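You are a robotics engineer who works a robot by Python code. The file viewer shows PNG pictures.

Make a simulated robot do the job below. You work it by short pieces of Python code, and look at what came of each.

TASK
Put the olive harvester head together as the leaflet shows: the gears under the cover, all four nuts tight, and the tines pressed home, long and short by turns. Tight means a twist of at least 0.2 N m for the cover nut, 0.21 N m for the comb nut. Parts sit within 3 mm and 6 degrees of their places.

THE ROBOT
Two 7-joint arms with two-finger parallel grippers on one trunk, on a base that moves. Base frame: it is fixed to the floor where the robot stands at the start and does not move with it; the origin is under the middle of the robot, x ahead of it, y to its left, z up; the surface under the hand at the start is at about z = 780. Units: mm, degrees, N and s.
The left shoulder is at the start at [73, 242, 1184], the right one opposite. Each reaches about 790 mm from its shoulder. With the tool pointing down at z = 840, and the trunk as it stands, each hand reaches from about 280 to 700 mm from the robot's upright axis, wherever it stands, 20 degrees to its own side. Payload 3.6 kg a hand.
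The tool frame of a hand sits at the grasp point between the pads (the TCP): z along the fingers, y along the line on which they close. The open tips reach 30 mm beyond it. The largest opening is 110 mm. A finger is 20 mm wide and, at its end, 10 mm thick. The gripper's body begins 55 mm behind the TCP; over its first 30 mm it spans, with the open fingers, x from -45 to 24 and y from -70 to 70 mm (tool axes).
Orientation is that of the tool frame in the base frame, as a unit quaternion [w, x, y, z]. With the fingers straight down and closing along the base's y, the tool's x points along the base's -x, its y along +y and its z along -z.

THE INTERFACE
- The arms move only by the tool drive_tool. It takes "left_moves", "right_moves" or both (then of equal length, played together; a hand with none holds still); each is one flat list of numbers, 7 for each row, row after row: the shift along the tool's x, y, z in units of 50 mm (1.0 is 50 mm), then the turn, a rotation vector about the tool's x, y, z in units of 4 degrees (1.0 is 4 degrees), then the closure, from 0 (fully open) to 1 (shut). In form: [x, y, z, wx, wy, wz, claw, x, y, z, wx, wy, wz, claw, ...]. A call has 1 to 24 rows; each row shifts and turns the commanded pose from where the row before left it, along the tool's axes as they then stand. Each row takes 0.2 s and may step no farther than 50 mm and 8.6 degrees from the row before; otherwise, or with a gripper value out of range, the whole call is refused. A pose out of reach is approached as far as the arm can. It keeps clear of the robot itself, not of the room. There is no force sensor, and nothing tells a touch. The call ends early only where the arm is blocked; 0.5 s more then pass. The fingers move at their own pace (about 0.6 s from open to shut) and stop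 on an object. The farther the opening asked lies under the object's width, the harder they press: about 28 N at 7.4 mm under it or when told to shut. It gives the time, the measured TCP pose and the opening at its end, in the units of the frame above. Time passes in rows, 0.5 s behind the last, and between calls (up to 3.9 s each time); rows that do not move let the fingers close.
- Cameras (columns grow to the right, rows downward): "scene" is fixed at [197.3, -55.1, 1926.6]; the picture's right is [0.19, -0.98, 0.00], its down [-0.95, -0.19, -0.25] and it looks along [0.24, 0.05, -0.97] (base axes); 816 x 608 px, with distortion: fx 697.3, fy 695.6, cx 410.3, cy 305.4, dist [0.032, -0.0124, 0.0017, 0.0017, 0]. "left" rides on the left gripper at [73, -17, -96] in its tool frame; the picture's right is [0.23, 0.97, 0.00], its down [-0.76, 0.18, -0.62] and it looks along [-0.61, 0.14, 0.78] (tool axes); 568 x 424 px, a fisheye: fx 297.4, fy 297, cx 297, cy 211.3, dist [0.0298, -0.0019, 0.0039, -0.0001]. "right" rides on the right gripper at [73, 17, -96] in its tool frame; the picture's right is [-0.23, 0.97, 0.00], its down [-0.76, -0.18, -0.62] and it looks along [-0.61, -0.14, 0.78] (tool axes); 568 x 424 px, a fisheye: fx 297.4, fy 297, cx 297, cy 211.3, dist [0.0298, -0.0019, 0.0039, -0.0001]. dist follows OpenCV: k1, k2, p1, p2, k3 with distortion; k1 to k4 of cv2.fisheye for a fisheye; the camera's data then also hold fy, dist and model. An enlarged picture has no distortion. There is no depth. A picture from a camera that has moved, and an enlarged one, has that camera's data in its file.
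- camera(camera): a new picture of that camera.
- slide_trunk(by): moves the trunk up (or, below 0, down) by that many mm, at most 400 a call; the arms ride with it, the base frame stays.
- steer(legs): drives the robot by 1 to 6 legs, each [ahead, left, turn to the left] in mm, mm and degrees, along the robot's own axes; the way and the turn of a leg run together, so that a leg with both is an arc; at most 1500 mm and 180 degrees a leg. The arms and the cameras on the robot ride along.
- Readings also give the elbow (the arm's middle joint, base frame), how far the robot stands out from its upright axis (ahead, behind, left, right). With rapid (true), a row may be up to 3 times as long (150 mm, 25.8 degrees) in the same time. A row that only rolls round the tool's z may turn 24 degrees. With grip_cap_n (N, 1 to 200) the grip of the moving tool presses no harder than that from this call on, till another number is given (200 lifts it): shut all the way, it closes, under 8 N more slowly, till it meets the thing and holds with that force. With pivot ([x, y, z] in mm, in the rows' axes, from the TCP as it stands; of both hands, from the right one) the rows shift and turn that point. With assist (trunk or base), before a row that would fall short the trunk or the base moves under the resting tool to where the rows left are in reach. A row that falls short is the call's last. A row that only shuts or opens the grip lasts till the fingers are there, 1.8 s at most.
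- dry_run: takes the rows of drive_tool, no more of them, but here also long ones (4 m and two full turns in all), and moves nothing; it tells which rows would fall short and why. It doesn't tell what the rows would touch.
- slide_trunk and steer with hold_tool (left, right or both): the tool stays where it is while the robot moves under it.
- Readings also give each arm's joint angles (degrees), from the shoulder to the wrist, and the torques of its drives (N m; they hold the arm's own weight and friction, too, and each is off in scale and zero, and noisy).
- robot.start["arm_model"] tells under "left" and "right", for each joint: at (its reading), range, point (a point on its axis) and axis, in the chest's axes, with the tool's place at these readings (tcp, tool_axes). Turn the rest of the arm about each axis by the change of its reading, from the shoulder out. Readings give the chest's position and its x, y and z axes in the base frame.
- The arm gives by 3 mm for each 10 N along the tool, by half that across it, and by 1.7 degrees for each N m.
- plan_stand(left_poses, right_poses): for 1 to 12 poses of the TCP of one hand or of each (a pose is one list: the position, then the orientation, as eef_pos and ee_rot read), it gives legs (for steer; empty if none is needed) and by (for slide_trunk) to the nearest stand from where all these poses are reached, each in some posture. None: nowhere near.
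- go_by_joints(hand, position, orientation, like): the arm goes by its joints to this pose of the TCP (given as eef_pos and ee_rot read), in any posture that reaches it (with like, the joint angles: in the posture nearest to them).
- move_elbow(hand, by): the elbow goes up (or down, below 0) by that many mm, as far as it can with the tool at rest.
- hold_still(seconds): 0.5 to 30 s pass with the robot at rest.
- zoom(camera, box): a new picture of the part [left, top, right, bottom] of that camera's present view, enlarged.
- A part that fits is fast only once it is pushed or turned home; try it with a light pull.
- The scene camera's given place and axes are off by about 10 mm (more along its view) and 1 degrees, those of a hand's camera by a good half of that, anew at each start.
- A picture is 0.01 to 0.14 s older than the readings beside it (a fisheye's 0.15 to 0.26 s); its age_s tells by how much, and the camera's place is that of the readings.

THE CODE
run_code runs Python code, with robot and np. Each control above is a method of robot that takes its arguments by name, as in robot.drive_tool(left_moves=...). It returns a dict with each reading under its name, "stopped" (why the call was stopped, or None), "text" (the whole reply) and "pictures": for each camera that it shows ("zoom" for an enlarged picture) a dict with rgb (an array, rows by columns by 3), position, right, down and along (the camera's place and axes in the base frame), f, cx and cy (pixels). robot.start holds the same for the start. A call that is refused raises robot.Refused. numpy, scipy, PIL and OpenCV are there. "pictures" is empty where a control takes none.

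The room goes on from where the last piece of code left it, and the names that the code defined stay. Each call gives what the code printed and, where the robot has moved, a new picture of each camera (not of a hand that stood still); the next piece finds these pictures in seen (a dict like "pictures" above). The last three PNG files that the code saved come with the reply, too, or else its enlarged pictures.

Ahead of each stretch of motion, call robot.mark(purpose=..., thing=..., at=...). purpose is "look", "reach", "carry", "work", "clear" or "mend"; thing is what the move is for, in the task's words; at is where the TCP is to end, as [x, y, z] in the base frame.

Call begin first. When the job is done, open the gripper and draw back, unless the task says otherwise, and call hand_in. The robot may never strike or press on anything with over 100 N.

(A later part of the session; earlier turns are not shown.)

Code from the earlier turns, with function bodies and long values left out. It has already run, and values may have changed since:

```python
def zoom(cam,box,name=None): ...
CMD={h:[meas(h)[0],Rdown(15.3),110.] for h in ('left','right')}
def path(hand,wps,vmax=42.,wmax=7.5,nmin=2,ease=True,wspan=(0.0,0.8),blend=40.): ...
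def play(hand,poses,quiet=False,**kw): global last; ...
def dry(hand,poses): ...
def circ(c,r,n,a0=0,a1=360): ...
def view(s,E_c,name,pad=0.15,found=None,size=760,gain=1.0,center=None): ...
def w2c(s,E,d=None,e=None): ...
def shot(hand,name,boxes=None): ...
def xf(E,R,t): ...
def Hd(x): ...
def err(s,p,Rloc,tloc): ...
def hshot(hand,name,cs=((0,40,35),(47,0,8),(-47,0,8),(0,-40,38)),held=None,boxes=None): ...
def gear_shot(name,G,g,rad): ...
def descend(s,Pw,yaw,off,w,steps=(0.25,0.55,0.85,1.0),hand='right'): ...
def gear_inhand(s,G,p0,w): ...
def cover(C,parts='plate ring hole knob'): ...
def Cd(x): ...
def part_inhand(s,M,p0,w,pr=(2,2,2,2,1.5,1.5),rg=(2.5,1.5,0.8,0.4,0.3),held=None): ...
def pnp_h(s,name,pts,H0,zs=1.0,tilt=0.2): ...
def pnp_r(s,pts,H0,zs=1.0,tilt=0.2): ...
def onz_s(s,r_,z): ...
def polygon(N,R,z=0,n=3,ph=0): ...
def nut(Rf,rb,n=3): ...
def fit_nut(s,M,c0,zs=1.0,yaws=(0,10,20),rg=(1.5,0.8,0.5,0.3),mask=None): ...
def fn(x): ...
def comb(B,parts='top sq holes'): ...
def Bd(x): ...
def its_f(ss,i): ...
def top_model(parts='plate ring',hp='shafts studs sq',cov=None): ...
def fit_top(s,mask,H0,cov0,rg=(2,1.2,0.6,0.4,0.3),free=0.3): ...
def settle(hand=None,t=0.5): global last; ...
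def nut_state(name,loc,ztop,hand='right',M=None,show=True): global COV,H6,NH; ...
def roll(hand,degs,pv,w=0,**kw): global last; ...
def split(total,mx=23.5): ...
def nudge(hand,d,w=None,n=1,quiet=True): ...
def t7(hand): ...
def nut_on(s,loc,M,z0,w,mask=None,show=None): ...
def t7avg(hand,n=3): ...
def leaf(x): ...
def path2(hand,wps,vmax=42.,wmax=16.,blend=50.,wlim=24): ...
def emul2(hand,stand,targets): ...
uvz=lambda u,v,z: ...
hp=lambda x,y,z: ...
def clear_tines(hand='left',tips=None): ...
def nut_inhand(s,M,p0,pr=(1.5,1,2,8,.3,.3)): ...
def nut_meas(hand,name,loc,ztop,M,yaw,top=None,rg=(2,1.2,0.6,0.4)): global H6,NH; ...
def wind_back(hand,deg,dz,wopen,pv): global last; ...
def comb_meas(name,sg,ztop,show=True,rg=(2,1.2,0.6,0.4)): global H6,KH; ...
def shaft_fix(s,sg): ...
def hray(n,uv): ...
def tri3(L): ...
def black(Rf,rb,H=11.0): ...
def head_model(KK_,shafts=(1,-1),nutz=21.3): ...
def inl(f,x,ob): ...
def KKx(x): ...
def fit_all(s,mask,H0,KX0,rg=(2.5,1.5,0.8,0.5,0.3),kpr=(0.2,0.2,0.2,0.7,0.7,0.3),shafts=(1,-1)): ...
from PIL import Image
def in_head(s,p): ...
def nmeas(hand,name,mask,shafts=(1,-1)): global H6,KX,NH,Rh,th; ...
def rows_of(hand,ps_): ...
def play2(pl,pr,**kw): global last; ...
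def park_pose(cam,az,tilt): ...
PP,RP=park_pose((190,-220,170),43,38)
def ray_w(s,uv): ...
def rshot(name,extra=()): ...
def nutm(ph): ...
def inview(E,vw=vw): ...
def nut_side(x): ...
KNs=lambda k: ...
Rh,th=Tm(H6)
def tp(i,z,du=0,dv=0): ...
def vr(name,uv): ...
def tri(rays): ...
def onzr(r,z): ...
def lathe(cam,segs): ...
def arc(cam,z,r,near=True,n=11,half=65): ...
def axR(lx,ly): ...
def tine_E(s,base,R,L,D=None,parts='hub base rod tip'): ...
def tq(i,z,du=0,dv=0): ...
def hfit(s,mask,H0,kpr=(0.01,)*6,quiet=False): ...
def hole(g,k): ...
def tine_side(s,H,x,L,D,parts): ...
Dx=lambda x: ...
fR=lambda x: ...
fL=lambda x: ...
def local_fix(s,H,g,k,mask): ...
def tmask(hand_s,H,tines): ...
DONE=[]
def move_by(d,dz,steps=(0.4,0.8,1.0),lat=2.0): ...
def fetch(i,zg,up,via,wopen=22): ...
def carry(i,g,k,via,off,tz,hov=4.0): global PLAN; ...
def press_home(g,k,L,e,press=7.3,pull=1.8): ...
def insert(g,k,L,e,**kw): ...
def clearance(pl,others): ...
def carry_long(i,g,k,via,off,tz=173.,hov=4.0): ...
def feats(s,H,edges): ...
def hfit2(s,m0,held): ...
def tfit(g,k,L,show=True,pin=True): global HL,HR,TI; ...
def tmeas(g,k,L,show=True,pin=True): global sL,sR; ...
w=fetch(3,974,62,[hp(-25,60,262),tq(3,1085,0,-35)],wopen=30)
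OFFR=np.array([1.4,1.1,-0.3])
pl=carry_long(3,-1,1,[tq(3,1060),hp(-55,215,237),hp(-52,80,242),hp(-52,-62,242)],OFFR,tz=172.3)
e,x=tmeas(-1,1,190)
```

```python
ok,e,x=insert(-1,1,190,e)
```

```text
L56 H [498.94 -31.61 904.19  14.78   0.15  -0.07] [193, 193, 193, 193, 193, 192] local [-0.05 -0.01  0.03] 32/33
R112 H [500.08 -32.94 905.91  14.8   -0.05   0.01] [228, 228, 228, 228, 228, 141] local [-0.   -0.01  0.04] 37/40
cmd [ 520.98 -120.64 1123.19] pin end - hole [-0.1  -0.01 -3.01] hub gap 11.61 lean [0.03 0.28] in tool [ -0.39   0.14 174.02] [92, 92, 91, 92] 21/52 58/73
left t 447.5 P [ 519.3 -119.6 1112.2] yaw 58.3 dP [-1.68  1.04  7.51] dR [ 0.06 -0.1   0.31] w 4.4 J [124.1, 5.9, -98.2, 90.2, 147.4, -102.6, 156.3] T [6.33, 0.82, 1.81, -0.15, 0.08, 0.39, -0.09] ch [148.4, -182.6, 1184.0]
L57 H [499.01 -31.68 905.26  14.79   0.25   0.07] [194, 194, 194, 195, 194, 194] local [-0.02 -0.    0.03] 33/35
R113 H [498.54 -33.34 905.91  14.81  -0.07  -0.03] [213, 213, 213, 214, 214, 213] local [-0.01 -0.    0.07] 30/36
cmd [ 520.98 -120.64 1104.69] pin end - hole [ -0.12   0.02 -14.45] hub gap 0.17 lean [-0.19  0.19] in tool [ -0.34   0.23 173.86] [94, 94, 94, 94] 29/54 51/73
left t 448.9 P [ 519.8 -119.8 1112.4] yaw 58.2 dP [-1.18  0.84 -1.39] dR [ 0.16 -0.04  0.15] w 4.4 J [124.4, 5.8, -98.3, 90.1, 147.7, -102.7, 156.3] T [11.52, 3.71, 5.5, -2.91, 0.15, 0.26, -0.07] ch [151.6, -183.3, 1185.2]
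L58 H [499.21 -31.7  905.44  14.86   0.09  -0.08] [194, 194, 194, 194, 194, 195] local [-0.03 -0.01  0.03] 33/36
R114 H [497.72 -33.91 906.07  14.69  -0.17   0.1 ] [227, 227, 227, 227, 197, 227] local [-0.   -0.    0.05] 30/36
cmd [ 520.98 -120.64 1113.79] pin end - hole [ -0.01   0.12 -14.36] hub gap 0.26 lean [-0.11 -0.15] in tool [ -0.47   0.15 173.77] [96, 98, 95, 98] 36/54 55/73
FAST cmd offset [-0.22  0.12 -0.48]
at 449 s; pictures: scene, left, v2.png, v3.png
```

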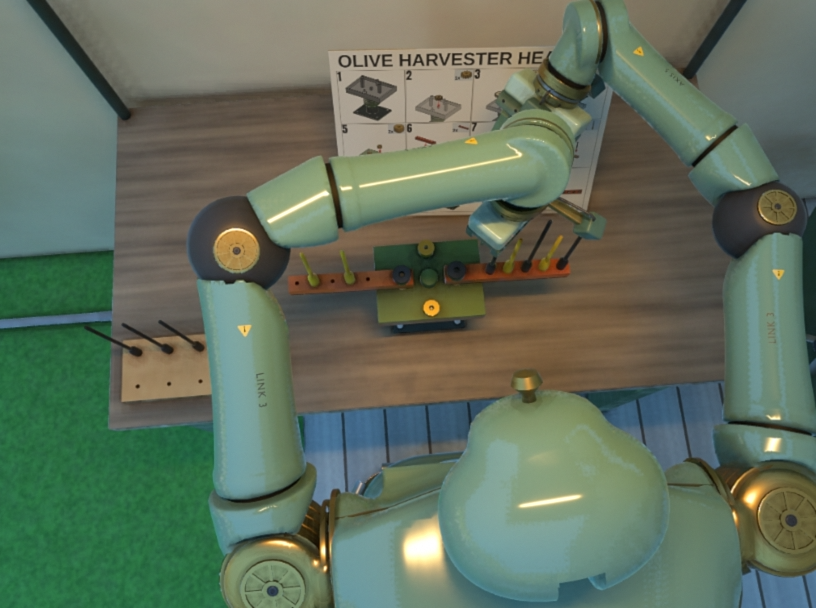

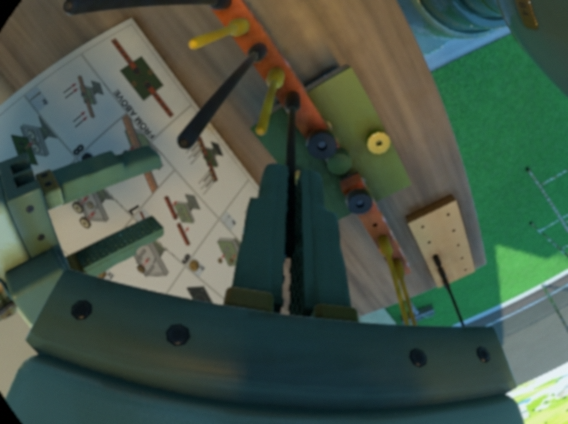

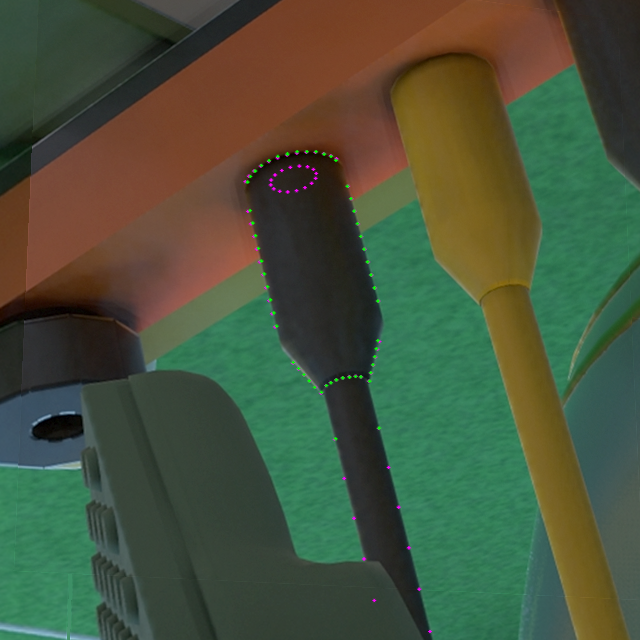

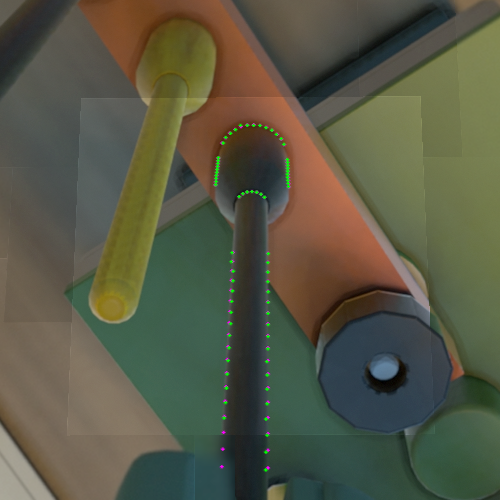

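```python
LEFT=[1,0]
w=fetch(2,974,62,[hp(-25,100,262),tq(2,1085,0,-35)],wopen=30)
assert 3<w<5.5
TI=np.array([0,0,173.]);OFFL=np.array([0.0,0.3,0.2])
pl=carry_long(2,1,1,[tq(2,1070),hp(-55,240,240),hp(-52,118,243)],OFFL,tz=173.,hov=4.5)
play('left',pl);settle();clear_tines()
e,x=tmeas(1,1,190)
```

```text
left t 453.6 P [351.4 318.2 973.4] yaw 58.0 dP [-1.22 -0.51 -0.6 ] dR [-0.1  -0.06 -0.  ] w 4.8 J [111.9, 87.5, -107.0, 118.1, 121.6, -104.4, 106.3] T [4.59, -2.8, 4.46, 0.74, -0.21, -0.34, -0.09] ch [151.0, -182.2, 1185.5]
elbow [  67.8  365.5 1184.1] wrist [ 351.22  318.53 1163.4 ] forearm axis to tips 168.41748163526816 2
rows 15 clearance 25.708310553496784
left t 457.0 P [ 476.3   54.2 1130.7] yaw 58.2 dP [-1.14 -0.46 -0.14] dR [0.04 0.16 0.15] w 4.7 J [124.4, 37.0, -96.4, 109.1, 149.6, -112.9, 151.3] T [9.74, -0.89, 4.89, -2.09, -0.07, 0.13, -0.12] ch [149.4, -182.1, 1188.6]
elbow [ 294.2  280.9 1299.8] wrist [ 476.62   54.05 1320.8 ] forearm axis to tips 310.20671522230214 9
L59 H [497.37 -31.3  904.08  14.82   0.09   0.06] [137, 138, 137, 138, 137, 137] local [ 0.01 -0.    0.02] 44/51
R115 H [497.77 -34.06 906.07  14.72  -0.19   0.19] [225, 225, 224, 225, 187, 225] local [-0.02 -0.01 -0.03] 49/67
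cmd [ 477.44   54.66 1130.84] pin end - hole [-0.37 -0.41  5.46] hub gap 20.08 lean [ 0.31 -0.11] in tool [ -0.05   0.19 173.68] [114, 114, 114, 114] 33/87 59/73
at 458 s; pictures: scene, left, v2.png, v3.png
```

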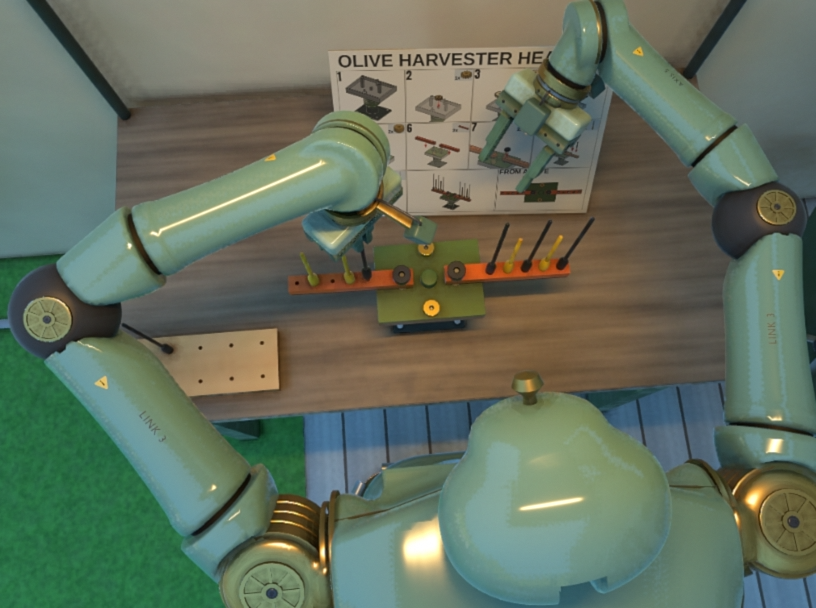

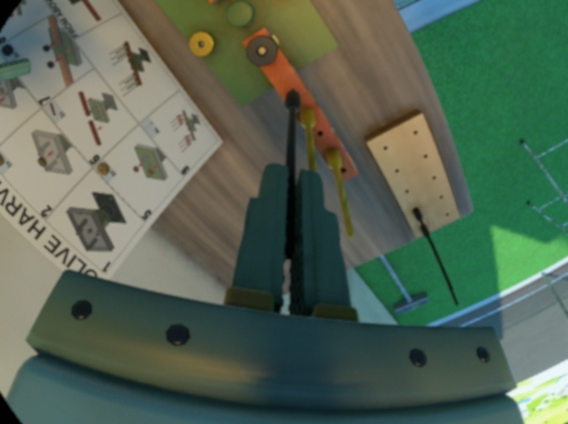

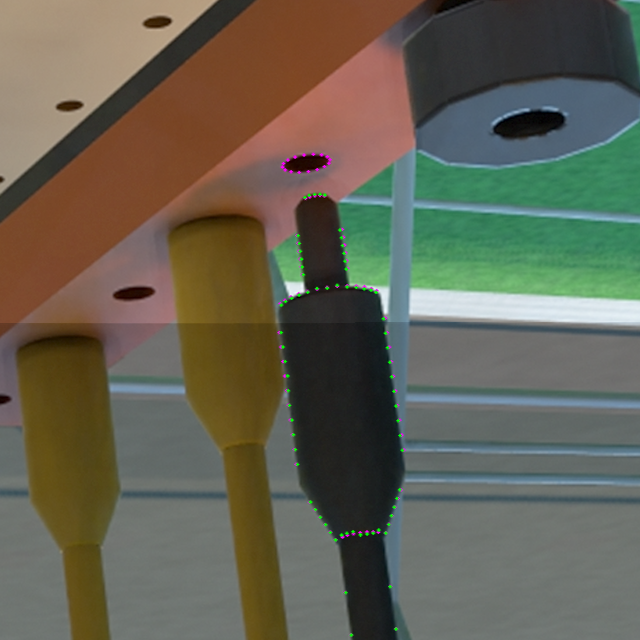

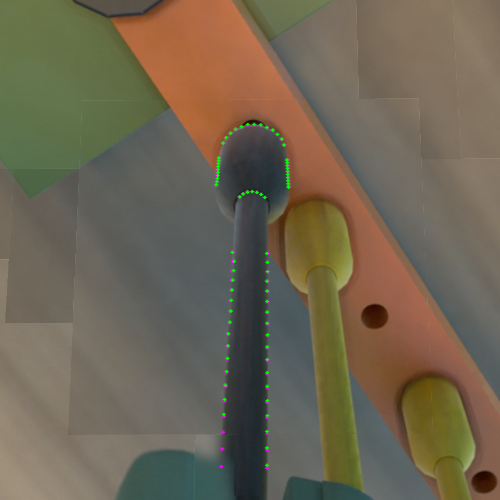

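```python
ok,e,x=insert(1,1,190,e)
```

```text
L60 H [497.78 -31.92 904.85  14.76   0.12  -0.07] [136, 135, 136, 135, 135, 136] local [ 0.01 -0.03  0.  ] 45/51
R116 H [497.67 -33.93 906.01  14.71  -0.19   0.2 ] [212, 212, 212, 212, 215, 212] local [-0.01 -0.   -0.03] 41/56
cmd [ 477.69   55.16 1120.58] pin end - hole [ 0.06 -0.07 -3.92] hub gap 10.70 lean [0.04 0.14] in tool [ -0.08  -0.01 173.58] [120, 120, 120, 120] 42/82 66/73
left t 460.4 P [ 477.    55.5 1111.3] yaw 58.3 dP [-0.69  0.34  8.32] dR [0.04 0.16 0.31] w 4.7 J [121.7, 37.7, -96.8, 110.5, 145.7, -110.6, 150.7] T [5.09, -1.2, 1.02, -0.16, -0.19, 0.0, -0.13] ch [148.9, -184.5, 1187.7]
L61 H [498.48 -30.72 904.11  14.8    0.12  -0.12] [132, 132, 132, 132, 132, 131] local [ 0.01 -0.08 -0.03] 44/50
R117 H [497.19 -34.1  904.63  14.89  -0.15   0.01] [187, 187, 187, 186, 155, 187] local [-0.06 -0.07 -0.04] 28/48
cmd [ 477.69   55.16 1102.98] pin end - hole [  0.1   -0.03 -14.44] hub gap 0.18 lean [ 0.25 -0.07] in tool [ -0.13   0.5  173.42] [121, 121, 121, 121] 52/76 65/73
left t 461.7 P [ 476.    55.8 1111.4] yaw 58.3 dP [-1.69  0.64 -0.68] dR [-0.11  0.2   0.25] w 4.7 J [122.0, 37.8, -96.9, 110.8, 146.0, -110.5, 150.7] T [10.78, -1.83, 5.32, -2.27, -0.13, -0.37, -0.13] ch [149.7, -184.0, 1189.9]
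L62 H [497.6  -32.51 904.89  14.73   0.17  -0.01] [134, 134, 134, 134, 135, 134] local [-0.   -0.01  0.01] 44/50
R118 H [499.33 -32.42 905.53  14.68  -0.15   0.14] [211, 211, 211, 210, 211, 85] local [-0.03 -0.03 -0.02] 37/48
cmd [ 477.69   55.16 1112.08] pin end - hole [  0.07  -0.05 -14.44] hub gap 0.19 lean [0.22 0.14] in tool [ -0.12   0.05 173.54] [125, 125, 125, 125] 57/76 67/73
FAST cmd offset [ 0.28  0.92 -1.8 ]
at 462 s; pictures: scene, left, v2.png, v3.png
```

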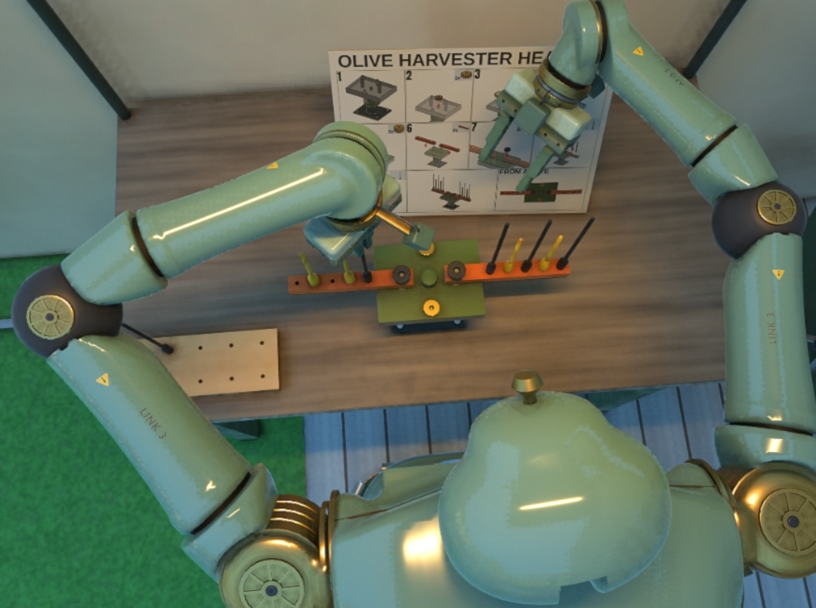

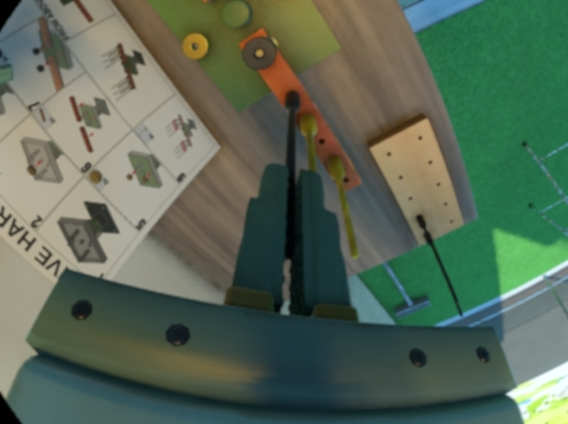

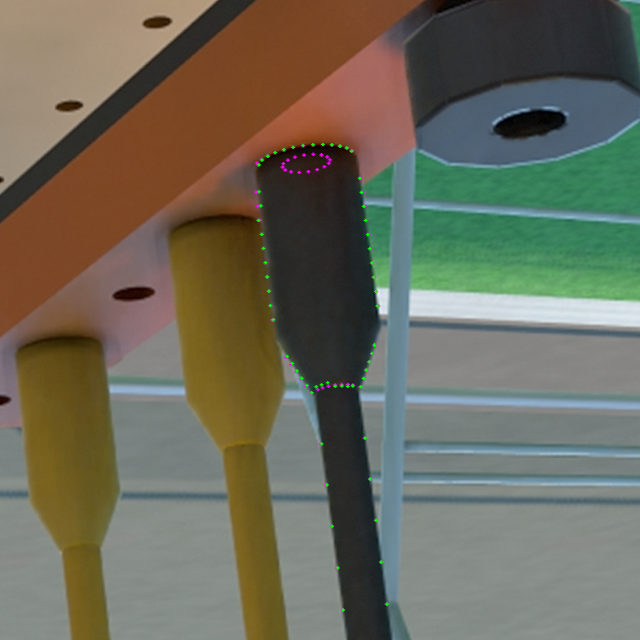

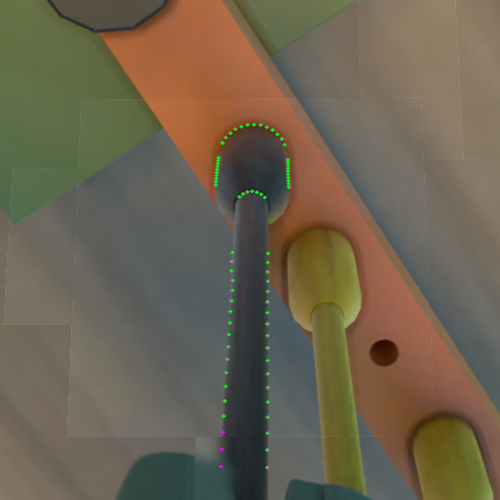

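```python
LEFT=[0]
w=fetch(1,974,62,[hp(-15,190,258),tq(1,1085,0,-35)],wopen=30)
assert 3<w<5.5
TI=np.array([0,0,173.3]);OFFL=np.array([0.2,0.6,-0.3])
pl=carry_long(1,1,3,[tq(1,1070),hp(-55,290,240),hp(-52,170,243)],OFFL,tz=173.3,hov=4.5)
play('left',pl);settle();clear_tines()
e,x=tmeas(1,3,190)
```

```text
left t 465.9 P [338.4 368.1 974.4] yaw 58.2 dP [-1.16  0.68  0.4 ] dR [-0.2  -0.11  0.15] w 4.5 J [110.5, 90.5, -105.6, 110.4, 121.8, -104.7, 95.8] T [4.89, -2.98, 4.71, 0.46, -0.15, -0.22, -0.11] ch [150.1, -183.5, 1185.5]
elbow [  48.8  361.2 1183.3] wrist [ 338.03  368.76 1164.4 ] forearm axis to tips 169.41694400607858 1
rows 15 clearance 25.465133571479598
left t 469.3 P [ 465.   106.6 1132.6] yaw 58.2 dP [-0.54  1.06  1.92] dR [-0.21  0.14  0.15] w 4.5 J [123.2, 45.8, -94.9, 111.0, 150.6, -118.0, 148.1] T [9.0, -1.85, 4.84, -1.99, -0.06, 0.05, -0.12] ch [149.0, -182.7, 1188.0]
elbow [ 261.3  308.8 1284.1] wrist [ 465.33  106.98 1322.7 ] forearm axis to tips 302.90650468067463 2
L63 H [499.5  -30.44 905.56  14.76   0.12  -0.01] [134, 134, 134, 134, 134, 64] local [-0.02  0.04 -0.04] 51/57
R119 H [499.48 -32.55 905.42  14.7   -0.19   0.14] [210, 210, 210, 210, 210, 107] local [-0.02 -0.05 -0.11] 40/55
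cmd [ 465.54  105.54 1130.68] pin end - hole [ 0.13 -0.05  6.11] hub gap 20.73 lean [-0.12 -0.19] in tool [  0.57   0.26 172.87] [112, 112, 116, 112] 41/76 65/74
at 470 s; pictures: scene, left, v2.png, v3.png
```

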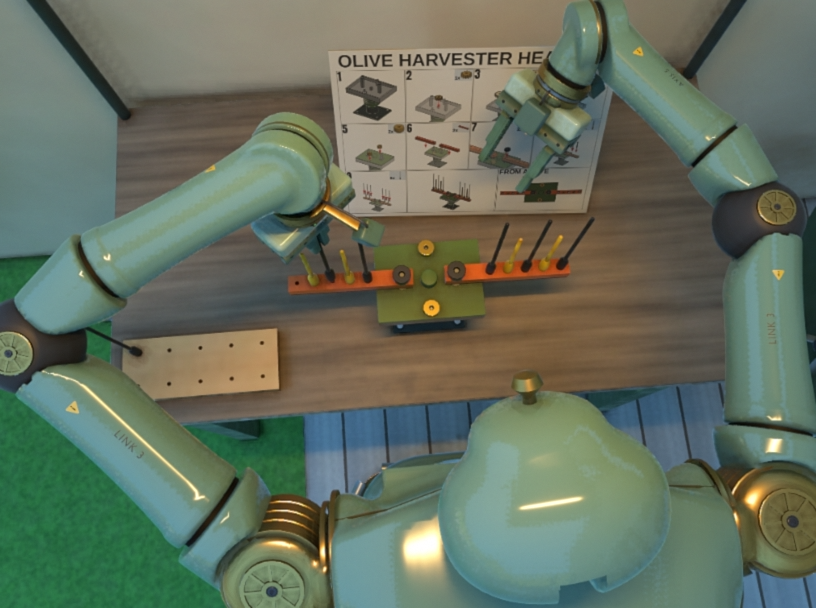

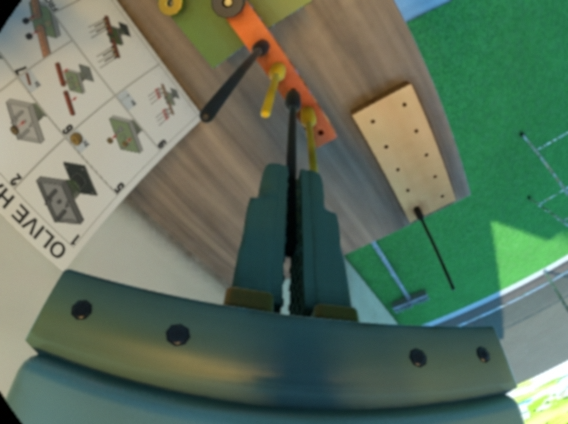

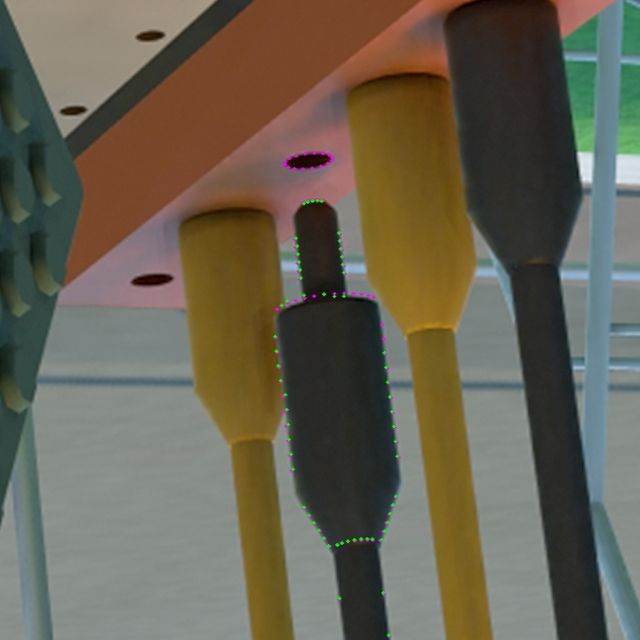

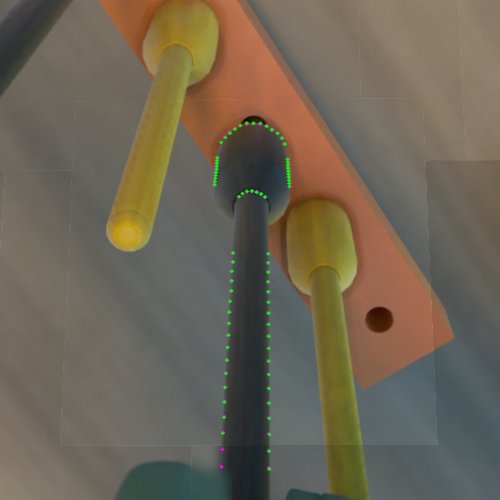

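```python
ok,e,x=insert(1,3,190,e,pull=2.1)
```

```text
L64 H [498.49 -32.62 904.68  14.73   0.07  -0.12] [129, 129, 129, 129, 128, 129] local [-0.01  0.01 -0.03] 45/49
R120 H [499.49 -32.62 905.4   14.7   -0.2    0.14] [200, 200, 200, 200, 200, 112] local [-0.01 -0.06 -0.13] 34/45
cmd [ 465.41  105.55 1119.77] pin end - hole [ 0.1   0.07 -3.65] hub gap 10.97 lean [-0.17 -0.34] in tool [  0.53   0.31 172.6 ] [113, 113, 113, 113] 47/74 61/74
left t 472.9 P [ 464.5  104.5 1110.5] yaw 58.3 dP [-0.91 -1.05  8.6 ] dR [ 0.21 -0.14  0.31] w 4.5 J [120.3, 46.4, -94.7, 113.0, 146.6, -115.9, 148.1] T [3.76, -3.51, 0.59, 0.19, 0.22, 0.54, -0.04] ch [149.0, -184.3, 1186.1]
L65 H [498.05 -31.87 903.74  14.69   0.01   0.09] [128, 128, 128, 127, 128, 128] local [-0.02  0.02 -0.03] 47/48
R121 H [499.41 -33.21 904.61  14.75  -0.23   0.1 ] [160, 160, 161, 161, 160, 147] local [-0.09 -0.22 -0.38] 15/37
cmd [ 465.41  105.55 1101.9 ] pin end - hole [  0.16   0.09 -14.54] hub gap 0.09 lean [-0.54 -0.63] in tool [  0.52   0.52 172.53] [112, 112, 112, 112] 37/63 72/74
left t 474.0 P [ 464.3  105.8 1109.7] yaw 58.2 dP [-1.11  0.25 -1.6 ] dR [0.   0.   0.15] w 4.5 J [120.6, 46.6, -94.8, 113.1, 146.9, -115.9, 148.0] T [9.32, -2.97, 4.92, -1.9, 0.14, 0.23, -0.07] ch [150.9, -183.1, 1186.0]
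L66 H [498.8  -32.16 904.73  14.81   0.13  -0.03] [129, 129, 129, 129, 129, 129] local [-0.02  0.03 -0.03] 47/49
R122 H [498.35 -32.9  905.51  14.71  -0.17   0.13] [200, 200, 200, 200, 200, 200] local [-0.04 -0.09 -0.13] 32/39
cmd [ 465.41  105.55 1111.3 ] pin end - hole [  0.13   0.04 -14.51] hub gap 0.11 lean [-0.35 -0.31] in tool [  0.55   0.21 172.47] [115, 114, 115, 115] 47/63 70/74
FAST cmd offset [-0.4   0.26 -1.85]
at 474 s; pictures: scene, left, v2.png, v3.png
```

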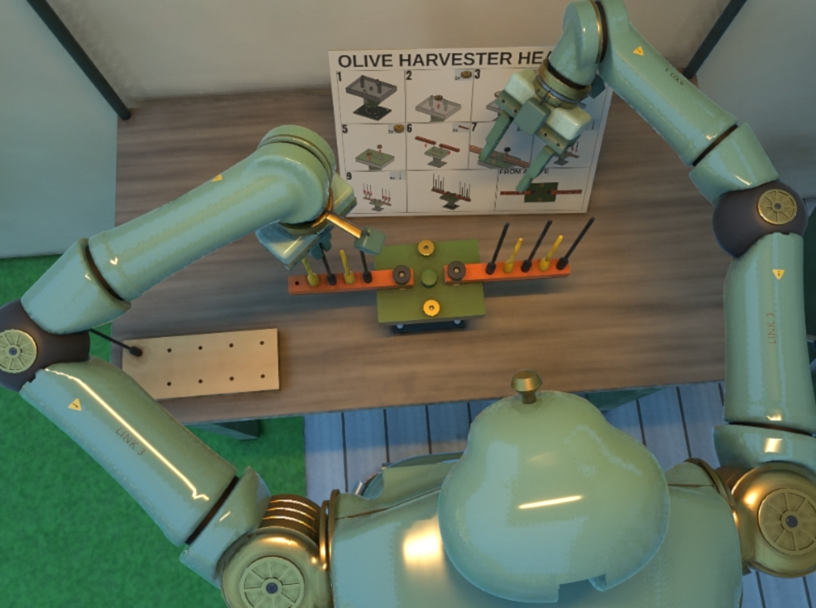

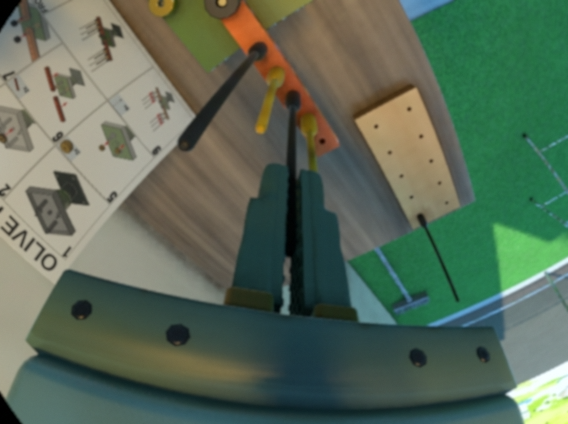

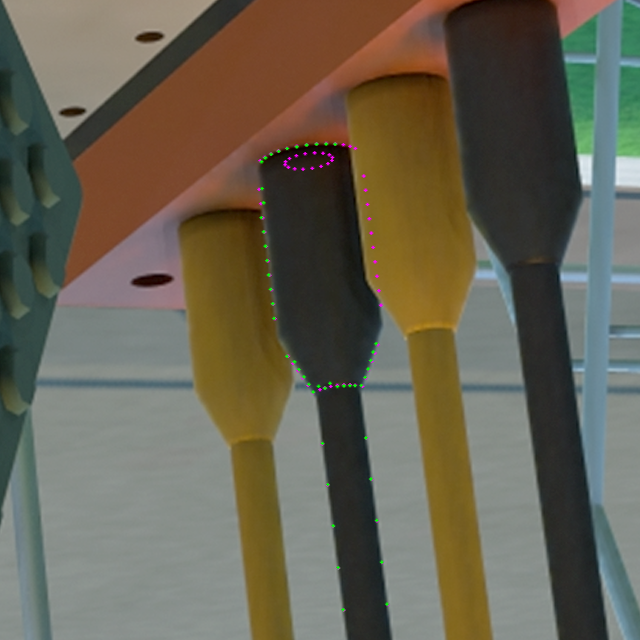

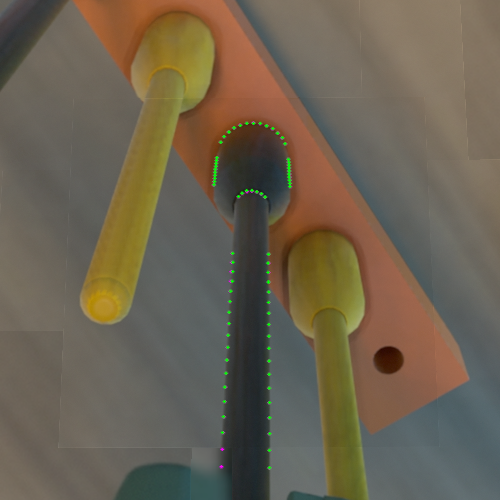

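```python
LEFT=[]
w=fetch(0,974,62,[hp(-10,240,258),tq(0,1085,0,-35)],wopen=30)
assert 3<w<5.5
TI=np.array([0,0,173.]);OFFL=np.array([-0.1,0.4,-1.0])
pl=carry(0,1,5,[tq(0,1075),hp(-15,290,243),hp(2,222,242)],OFFL,173.,hov=4.5)
print(len(pl),clearance(pl,[hp(*b) for b,L in DONE]));print(np.array([Rh.T@(p[0]-th) for p in pl]))
play('left',pl);settle();clear_tines()
e,x=tmeas(1,5,190)
```

```text
left t 478.4 P [324.8 416.9 973.3] yaw 58.2 dP [-1.85  1.01 -0.7 ] dR [-0.35 -0.32  0.15] w 4.9 J [106.8, 92.0, -102.2, 101.8, 122.0, -104.1, 85.3] T [5.07, -1.92, 5.19, 0.39, -0.25, -0.67, -0.09] ch [149.0, -183.0, 1189.7]
elbow [  38.7  362.4 1185.6] wrist [ 323.73  418.04 1163.29] forearm axis to tips 168.3773018472592 0
13 26.41228232058241
[[-54.46 477.74  75.8 ]
 [-54.46 477.74  95.8 ]
 [-54.46 477.74 119.82]
 [-53.26 472.   159.46]
 [-47.11 442.74 182.63]
 [-38.73 402.89 198.38]
 [-30.35 363.03 214.14]
 [-21.97 323.18 229.89]
 [-12.95 282.59 240.84]
 [ -1.86 236.22 241.79]
 [  2.44 208.65 237.9 ]
 [  2.91 194.37 233.52]
 [  2.91 194.37 223.52]]
left t 481.4 P [ 453.1  156.2 1131.2] yaw 58.1 dP [-0.05  0.29  1.48] dR [-0.16  0.04  0.05] w 4.8 J [121.8, 53.6, -94.0, 111.5, 150.9, -122.4, 143.9] T [8.81, -4.31, 4.85, -1.81, -0.12, 0.15, -0.1] ch [148.9, -182.9, 1189.5]
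elbow [ 230.3  332.1 1268.3] wrist [ 453.83  156.08 1321.2 ] forearm axis to tips 295.2444015707781 2
L67 H [497.83 -31.6  905.11  14.93   0.08   0.01] [99, 99, 99, 99, 99, 99] local [ 0.01  0.   -0.01] 20/20
R123 H [498.16 -32.8  905.58  14.73  -0.17   0.11] [209, 209, 209, 209, 209, 182] local [ 0.04 -0.01 -0.1 ] 19/28
cmd [ 453.15  155.91 1129.72] pin end - hole [ 0.28 -1.62  4.15] hub gap 18.77 lean [ 0.03 -0.11] in tool [  0.47   0.28 173.64] [92, 92, 92, 92] 24/62 56/74
at 482 s; pictures: scene, left, v2.png, v3.png
```

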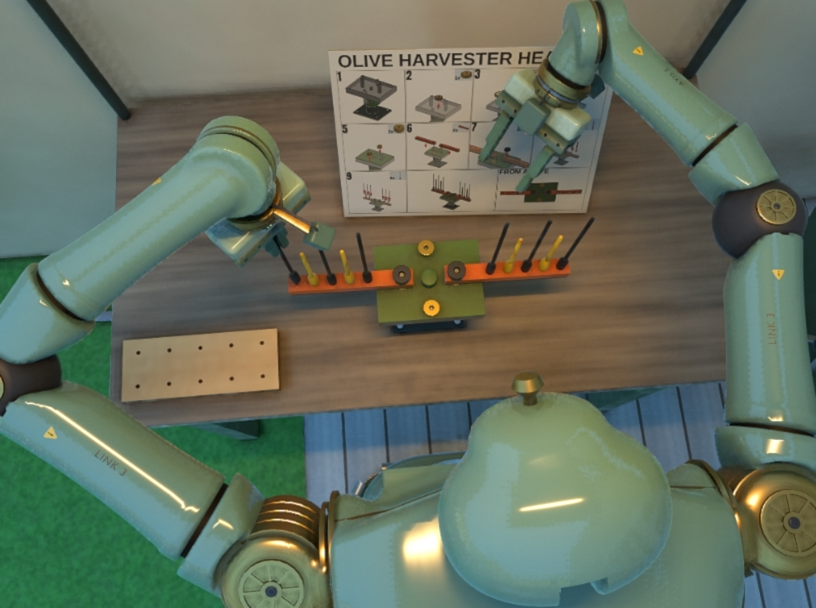

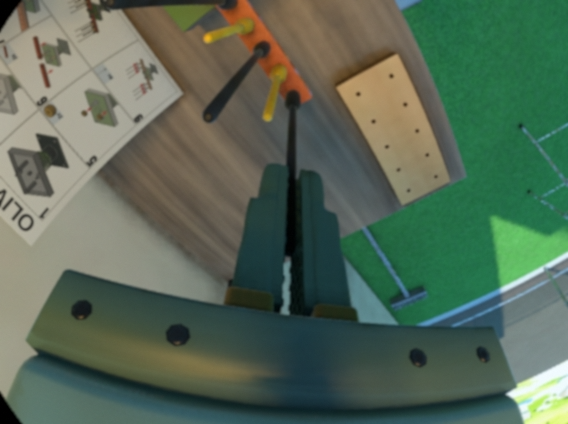

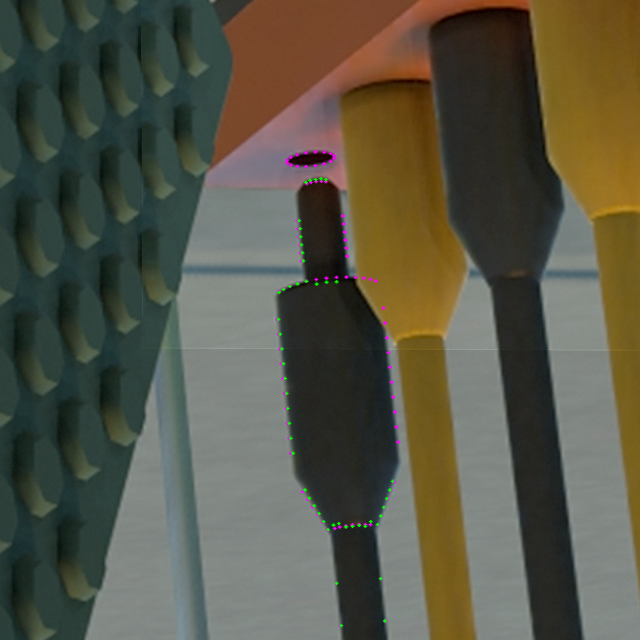

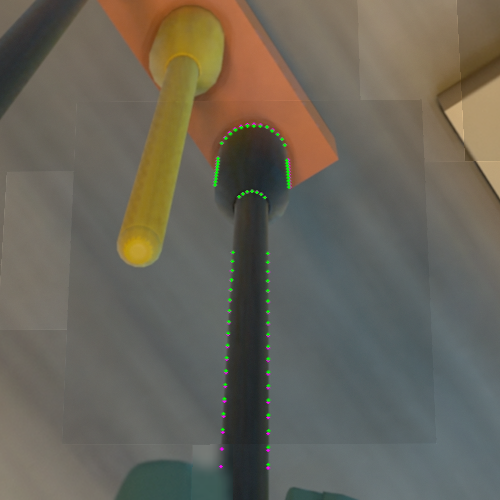

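```python
ok,e,x=insert(1,5,190,e,pull=2.1)
```

```text
L68 H [498.74 -32.19 904.27  15.02   0.03  -0.07] [99, 99, 99, 99, 99, 99] local [ 0.01  0.   -0.01] 20/20
R124 H [498.33 -32.91 905.44  14.72  -0.16   0.09] [202, 202, 203, 201, 202, 177] local [ 0.04 -0.02 -0.13] 18/21
cmd [ 452.48  157.41 1120.77] pin end - hole [-0.    0.07 -3.42] hub gap 11.20 lean [-0.16 -0.05] in tool [  0.52   0.15 173.39] [95, 94, 95, 94] 29/65 56/74
left t 484.8 P [ 450.5  156.6 1110.6] yaw 57.9 dP [-1.98 -0.81  7.93] dR [-0.1  -0.06 -0.1 ] w 4.8 J [118.7, 54.8, -93.7, 113.3, 146.7, -119.7, 142.7] T [4.14, -3.52, 1.32, 0.16, 0.04, 0.12, -0.06] ch [148.9, -184.4, 1190.7]
L69 H [497.86 -31.22 904.31  14.94  -0.13  -0.02] [97, 97, 98, 98, 97, 97] local [ 0.01  0.   -0.02] 20/20
R125 H [498.53 -33.22 905.22  14.87  -0.09   0.04] [178, 178, 178, 178, 178, 178] local [ 0.22  0.03 -0.34] 7/11
cmd [ 452.48  157.41 1102.67] pin end - hole [  0.19   0.22 -14.89] hub gap -0.27 lean [-0.55 -0.65] in tool [  0.38   0.29 173.61] [97, 97, 97, 97] 26/54 72/74
left t 486.1 P [ 451.5  158.3 1111.5] yaw 58.0 dP [-0.98  0.89 -0.57] dR [-0.1  -0.06 -0.  ] w 4.8 J [119.2, 54.7, -94.0, 113.3, 147.2, -119.9, 142.9] T [8.54, -3.48, 4.65, -1.36, 0.06, -0.01, -0.13] ch [150.1, -183.7, 1190.4]
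L70 H [498.78 -32.64 905.16  14.87   0.07  -0.03] [98, 98, 98, 97, 35, 97] local [ 0.02  0.01 -0.02] 20/20
R126 H [498.34 -33.56 905.78  14.69  -0.15   0.21] [206, 206, 206, 206, 206, 206] local [ 0.08  0.05 -0.02] 12/13
cmd [ 452.48  157.41 1112.07] pin end - hole [  0.09   0.13 -14.65] hub gap -0.03 lean [-0.25 -0.19] in tool [  0.48   0.12 173.37] [101, 101, 101, 101] 33/59 67/74
FAST cmd offset [-1.12  1.56 -2.02]
at 486 s; pictures: scene, left, v2.png, v3.png
```

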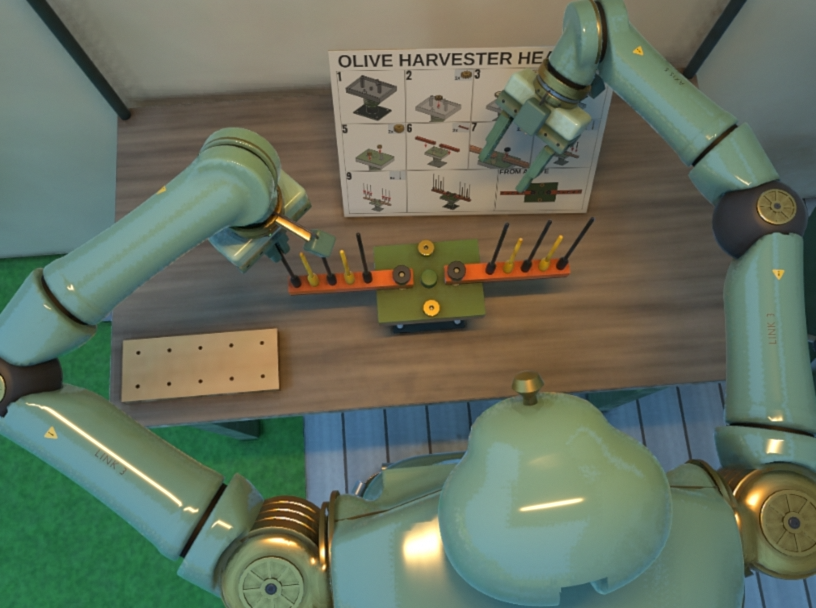

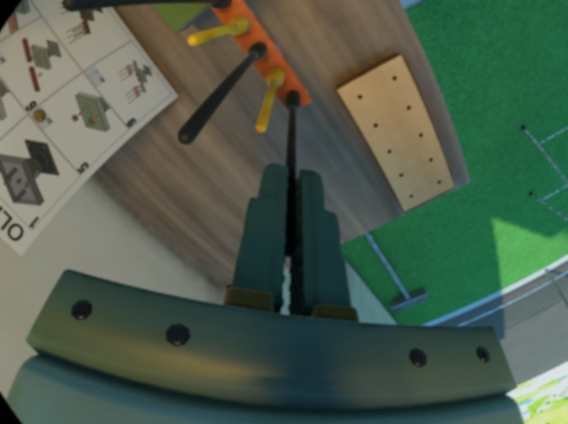

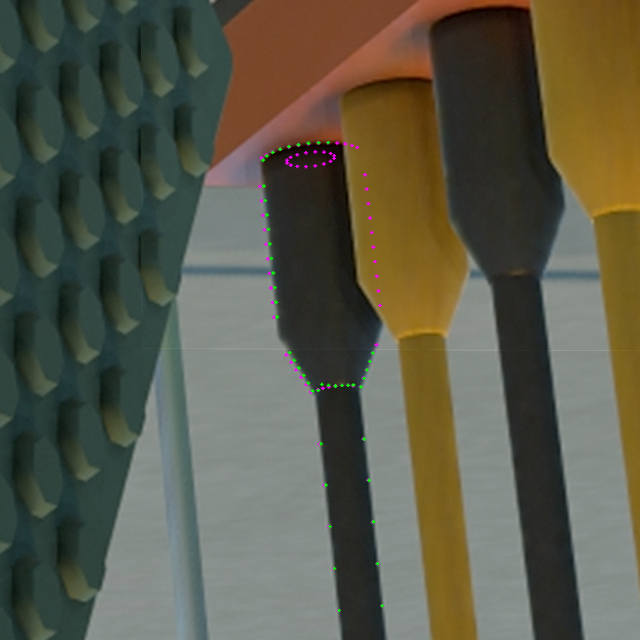

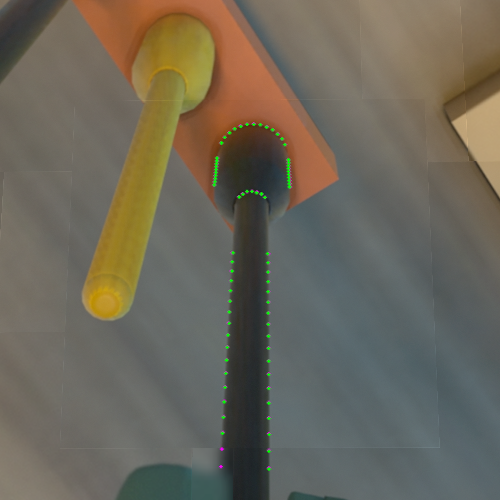

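```python
DONE.pop()
move_by(np.zeros(3),1.3,steps=(1.0,));settle('left')
e,x=tmeas(1,5,190,pin=False)
```

```text
left t 487.0 P [ 451.4  158.4 1111.8] yaw 58.0 dP [-1.08  0.99 -1.57] dR [-0.16  0.04 -0.  ] w 4.8 J [119.3, 54.7, -94.0, 113.3, 147.3, -120.0, 142.9] T [9.64, -3.19, 5.42, -1.81, 0.02, -0.09, -0.06] ch [150.3, -183.6, 1190.4]
L71 H [498.72 -32.7  905.13  14.89   0.1    0.01] [98, 98, 98, 98, 30, 98] local [ 0.01  0.   -0.02] 20/20
R127 H [498.27 -33.6  905.94  14.72  -0.13   0.21] [201, 201, 201, 201, 201, 201] local [0.03 0.04 0.03] 13/14
cmd [ 452.48  157.41 1113.37] pin end - hole [  0.08   0.15 -14.52] hub gap 0.10 lean [-0.22 -0.05] in tool [  0.47   0.08 173.39] [101, 101, 101, 101] 35/59 67/74
at 487 s; pictures: scene, v2.png, v3.png
```

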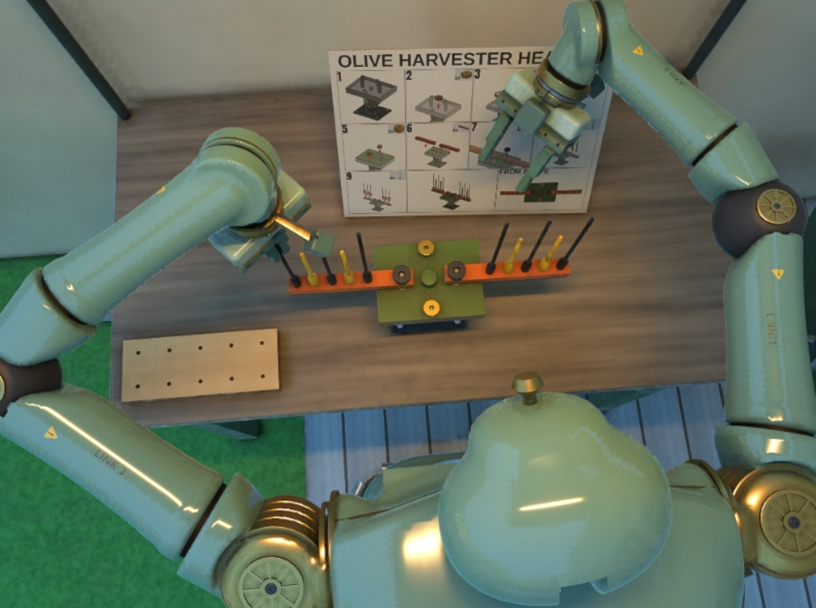

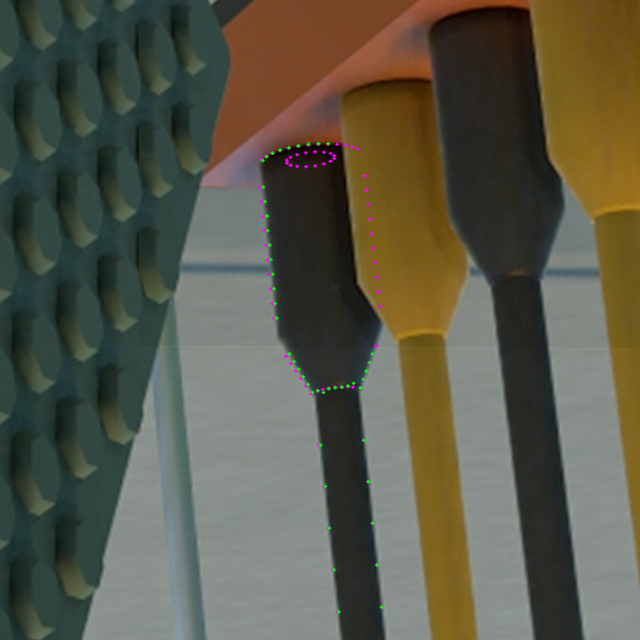

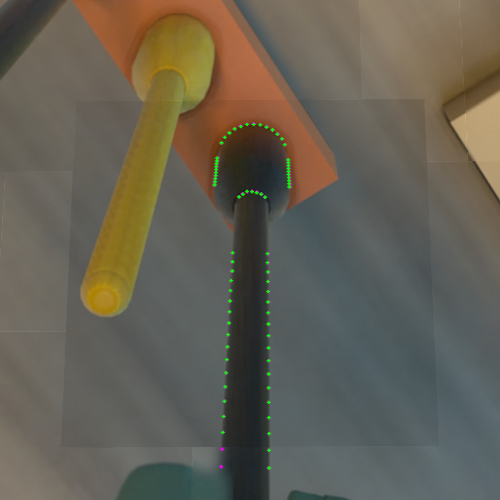

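```python
DONE.append((hole(1,5)[0],190))
PLend=hp(-40,330,275);PRend=PP+Rh@np.array([-5,-115,75])
robot.mark(purpose='clear',thing='olive harvester head',at=[float(v) for v in PLend])
nudge('left',[0,0,0],w=26);c=CMD['left']
pl=path('left',[(c[0]+[0,0,62],None,30),(PLend,None,110)],vmax=42,blend=20)
pl=[(P,R,30 if (Rh.T@(P-th))[1]<225 else w) for P,R,w in pl]
pr=path('right',[(PRend,RP,110)],nmin=len(pl))
print(dry('left',pl),dry('right',pr));assert 'every' in dry('left',pl) and 'every' in dry('right',pr)
play2(pl,pr);settle(t=1.0)
zoom('scene',[270,195,610,345],'z1')
sR=shot('right','R128',boxes=[[150,30,330,210],[290,20,470,200],[150,150,330,300],[300,130,480,300],[220,90,330,200],[310,60,420,170]])
view(sR,w2c(sR,xf(np.vstack([circ((0,y,z),10,4) for y in (-200,200) for z in (0,225)]),Rh,th)),'v2_',size=1200,pad=0.02)
sL=shot('left','L72');Image.fromarray(sL['base']['rgb']).resize((1136,848),Image.LANCZOS).save('v3.png')
```

```text
every row is in reach every row is in reach
left t 489.5 P [ 376.2  276.1 1181.9] yaw 58.0 dP [-1.45 -0.37  0.7 ] dR [-0.11  0.2  -0.  ] w 109.9 J [152.4, 70.5, -118.2, 108.7, 164.6, -135.9, 131.1] T [5.97, -12.5, 4.34, -1.72, -0.06, -0.04, -0.04] ch [150.6, -183.0, 1184.8]
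right t 489.5 P [ 677.7 -235.6 1121.3] yaw 147.3 dP [-0.12 -1.56  1.9 ] dR [ 0.07 -0.17 -0.36] w 109.7 J [111.6, 29.3, -99.0, 54.4, -89.8, 131.1, 31.1] T [18.22, -2.12, 6.9, -1.21, 0.72, 0.47, 0.11] ch [150.6, -183.0, 1184.8]
at 490 s; pictures: scene, right, left, z1.png, v2_.png, v3.png
```

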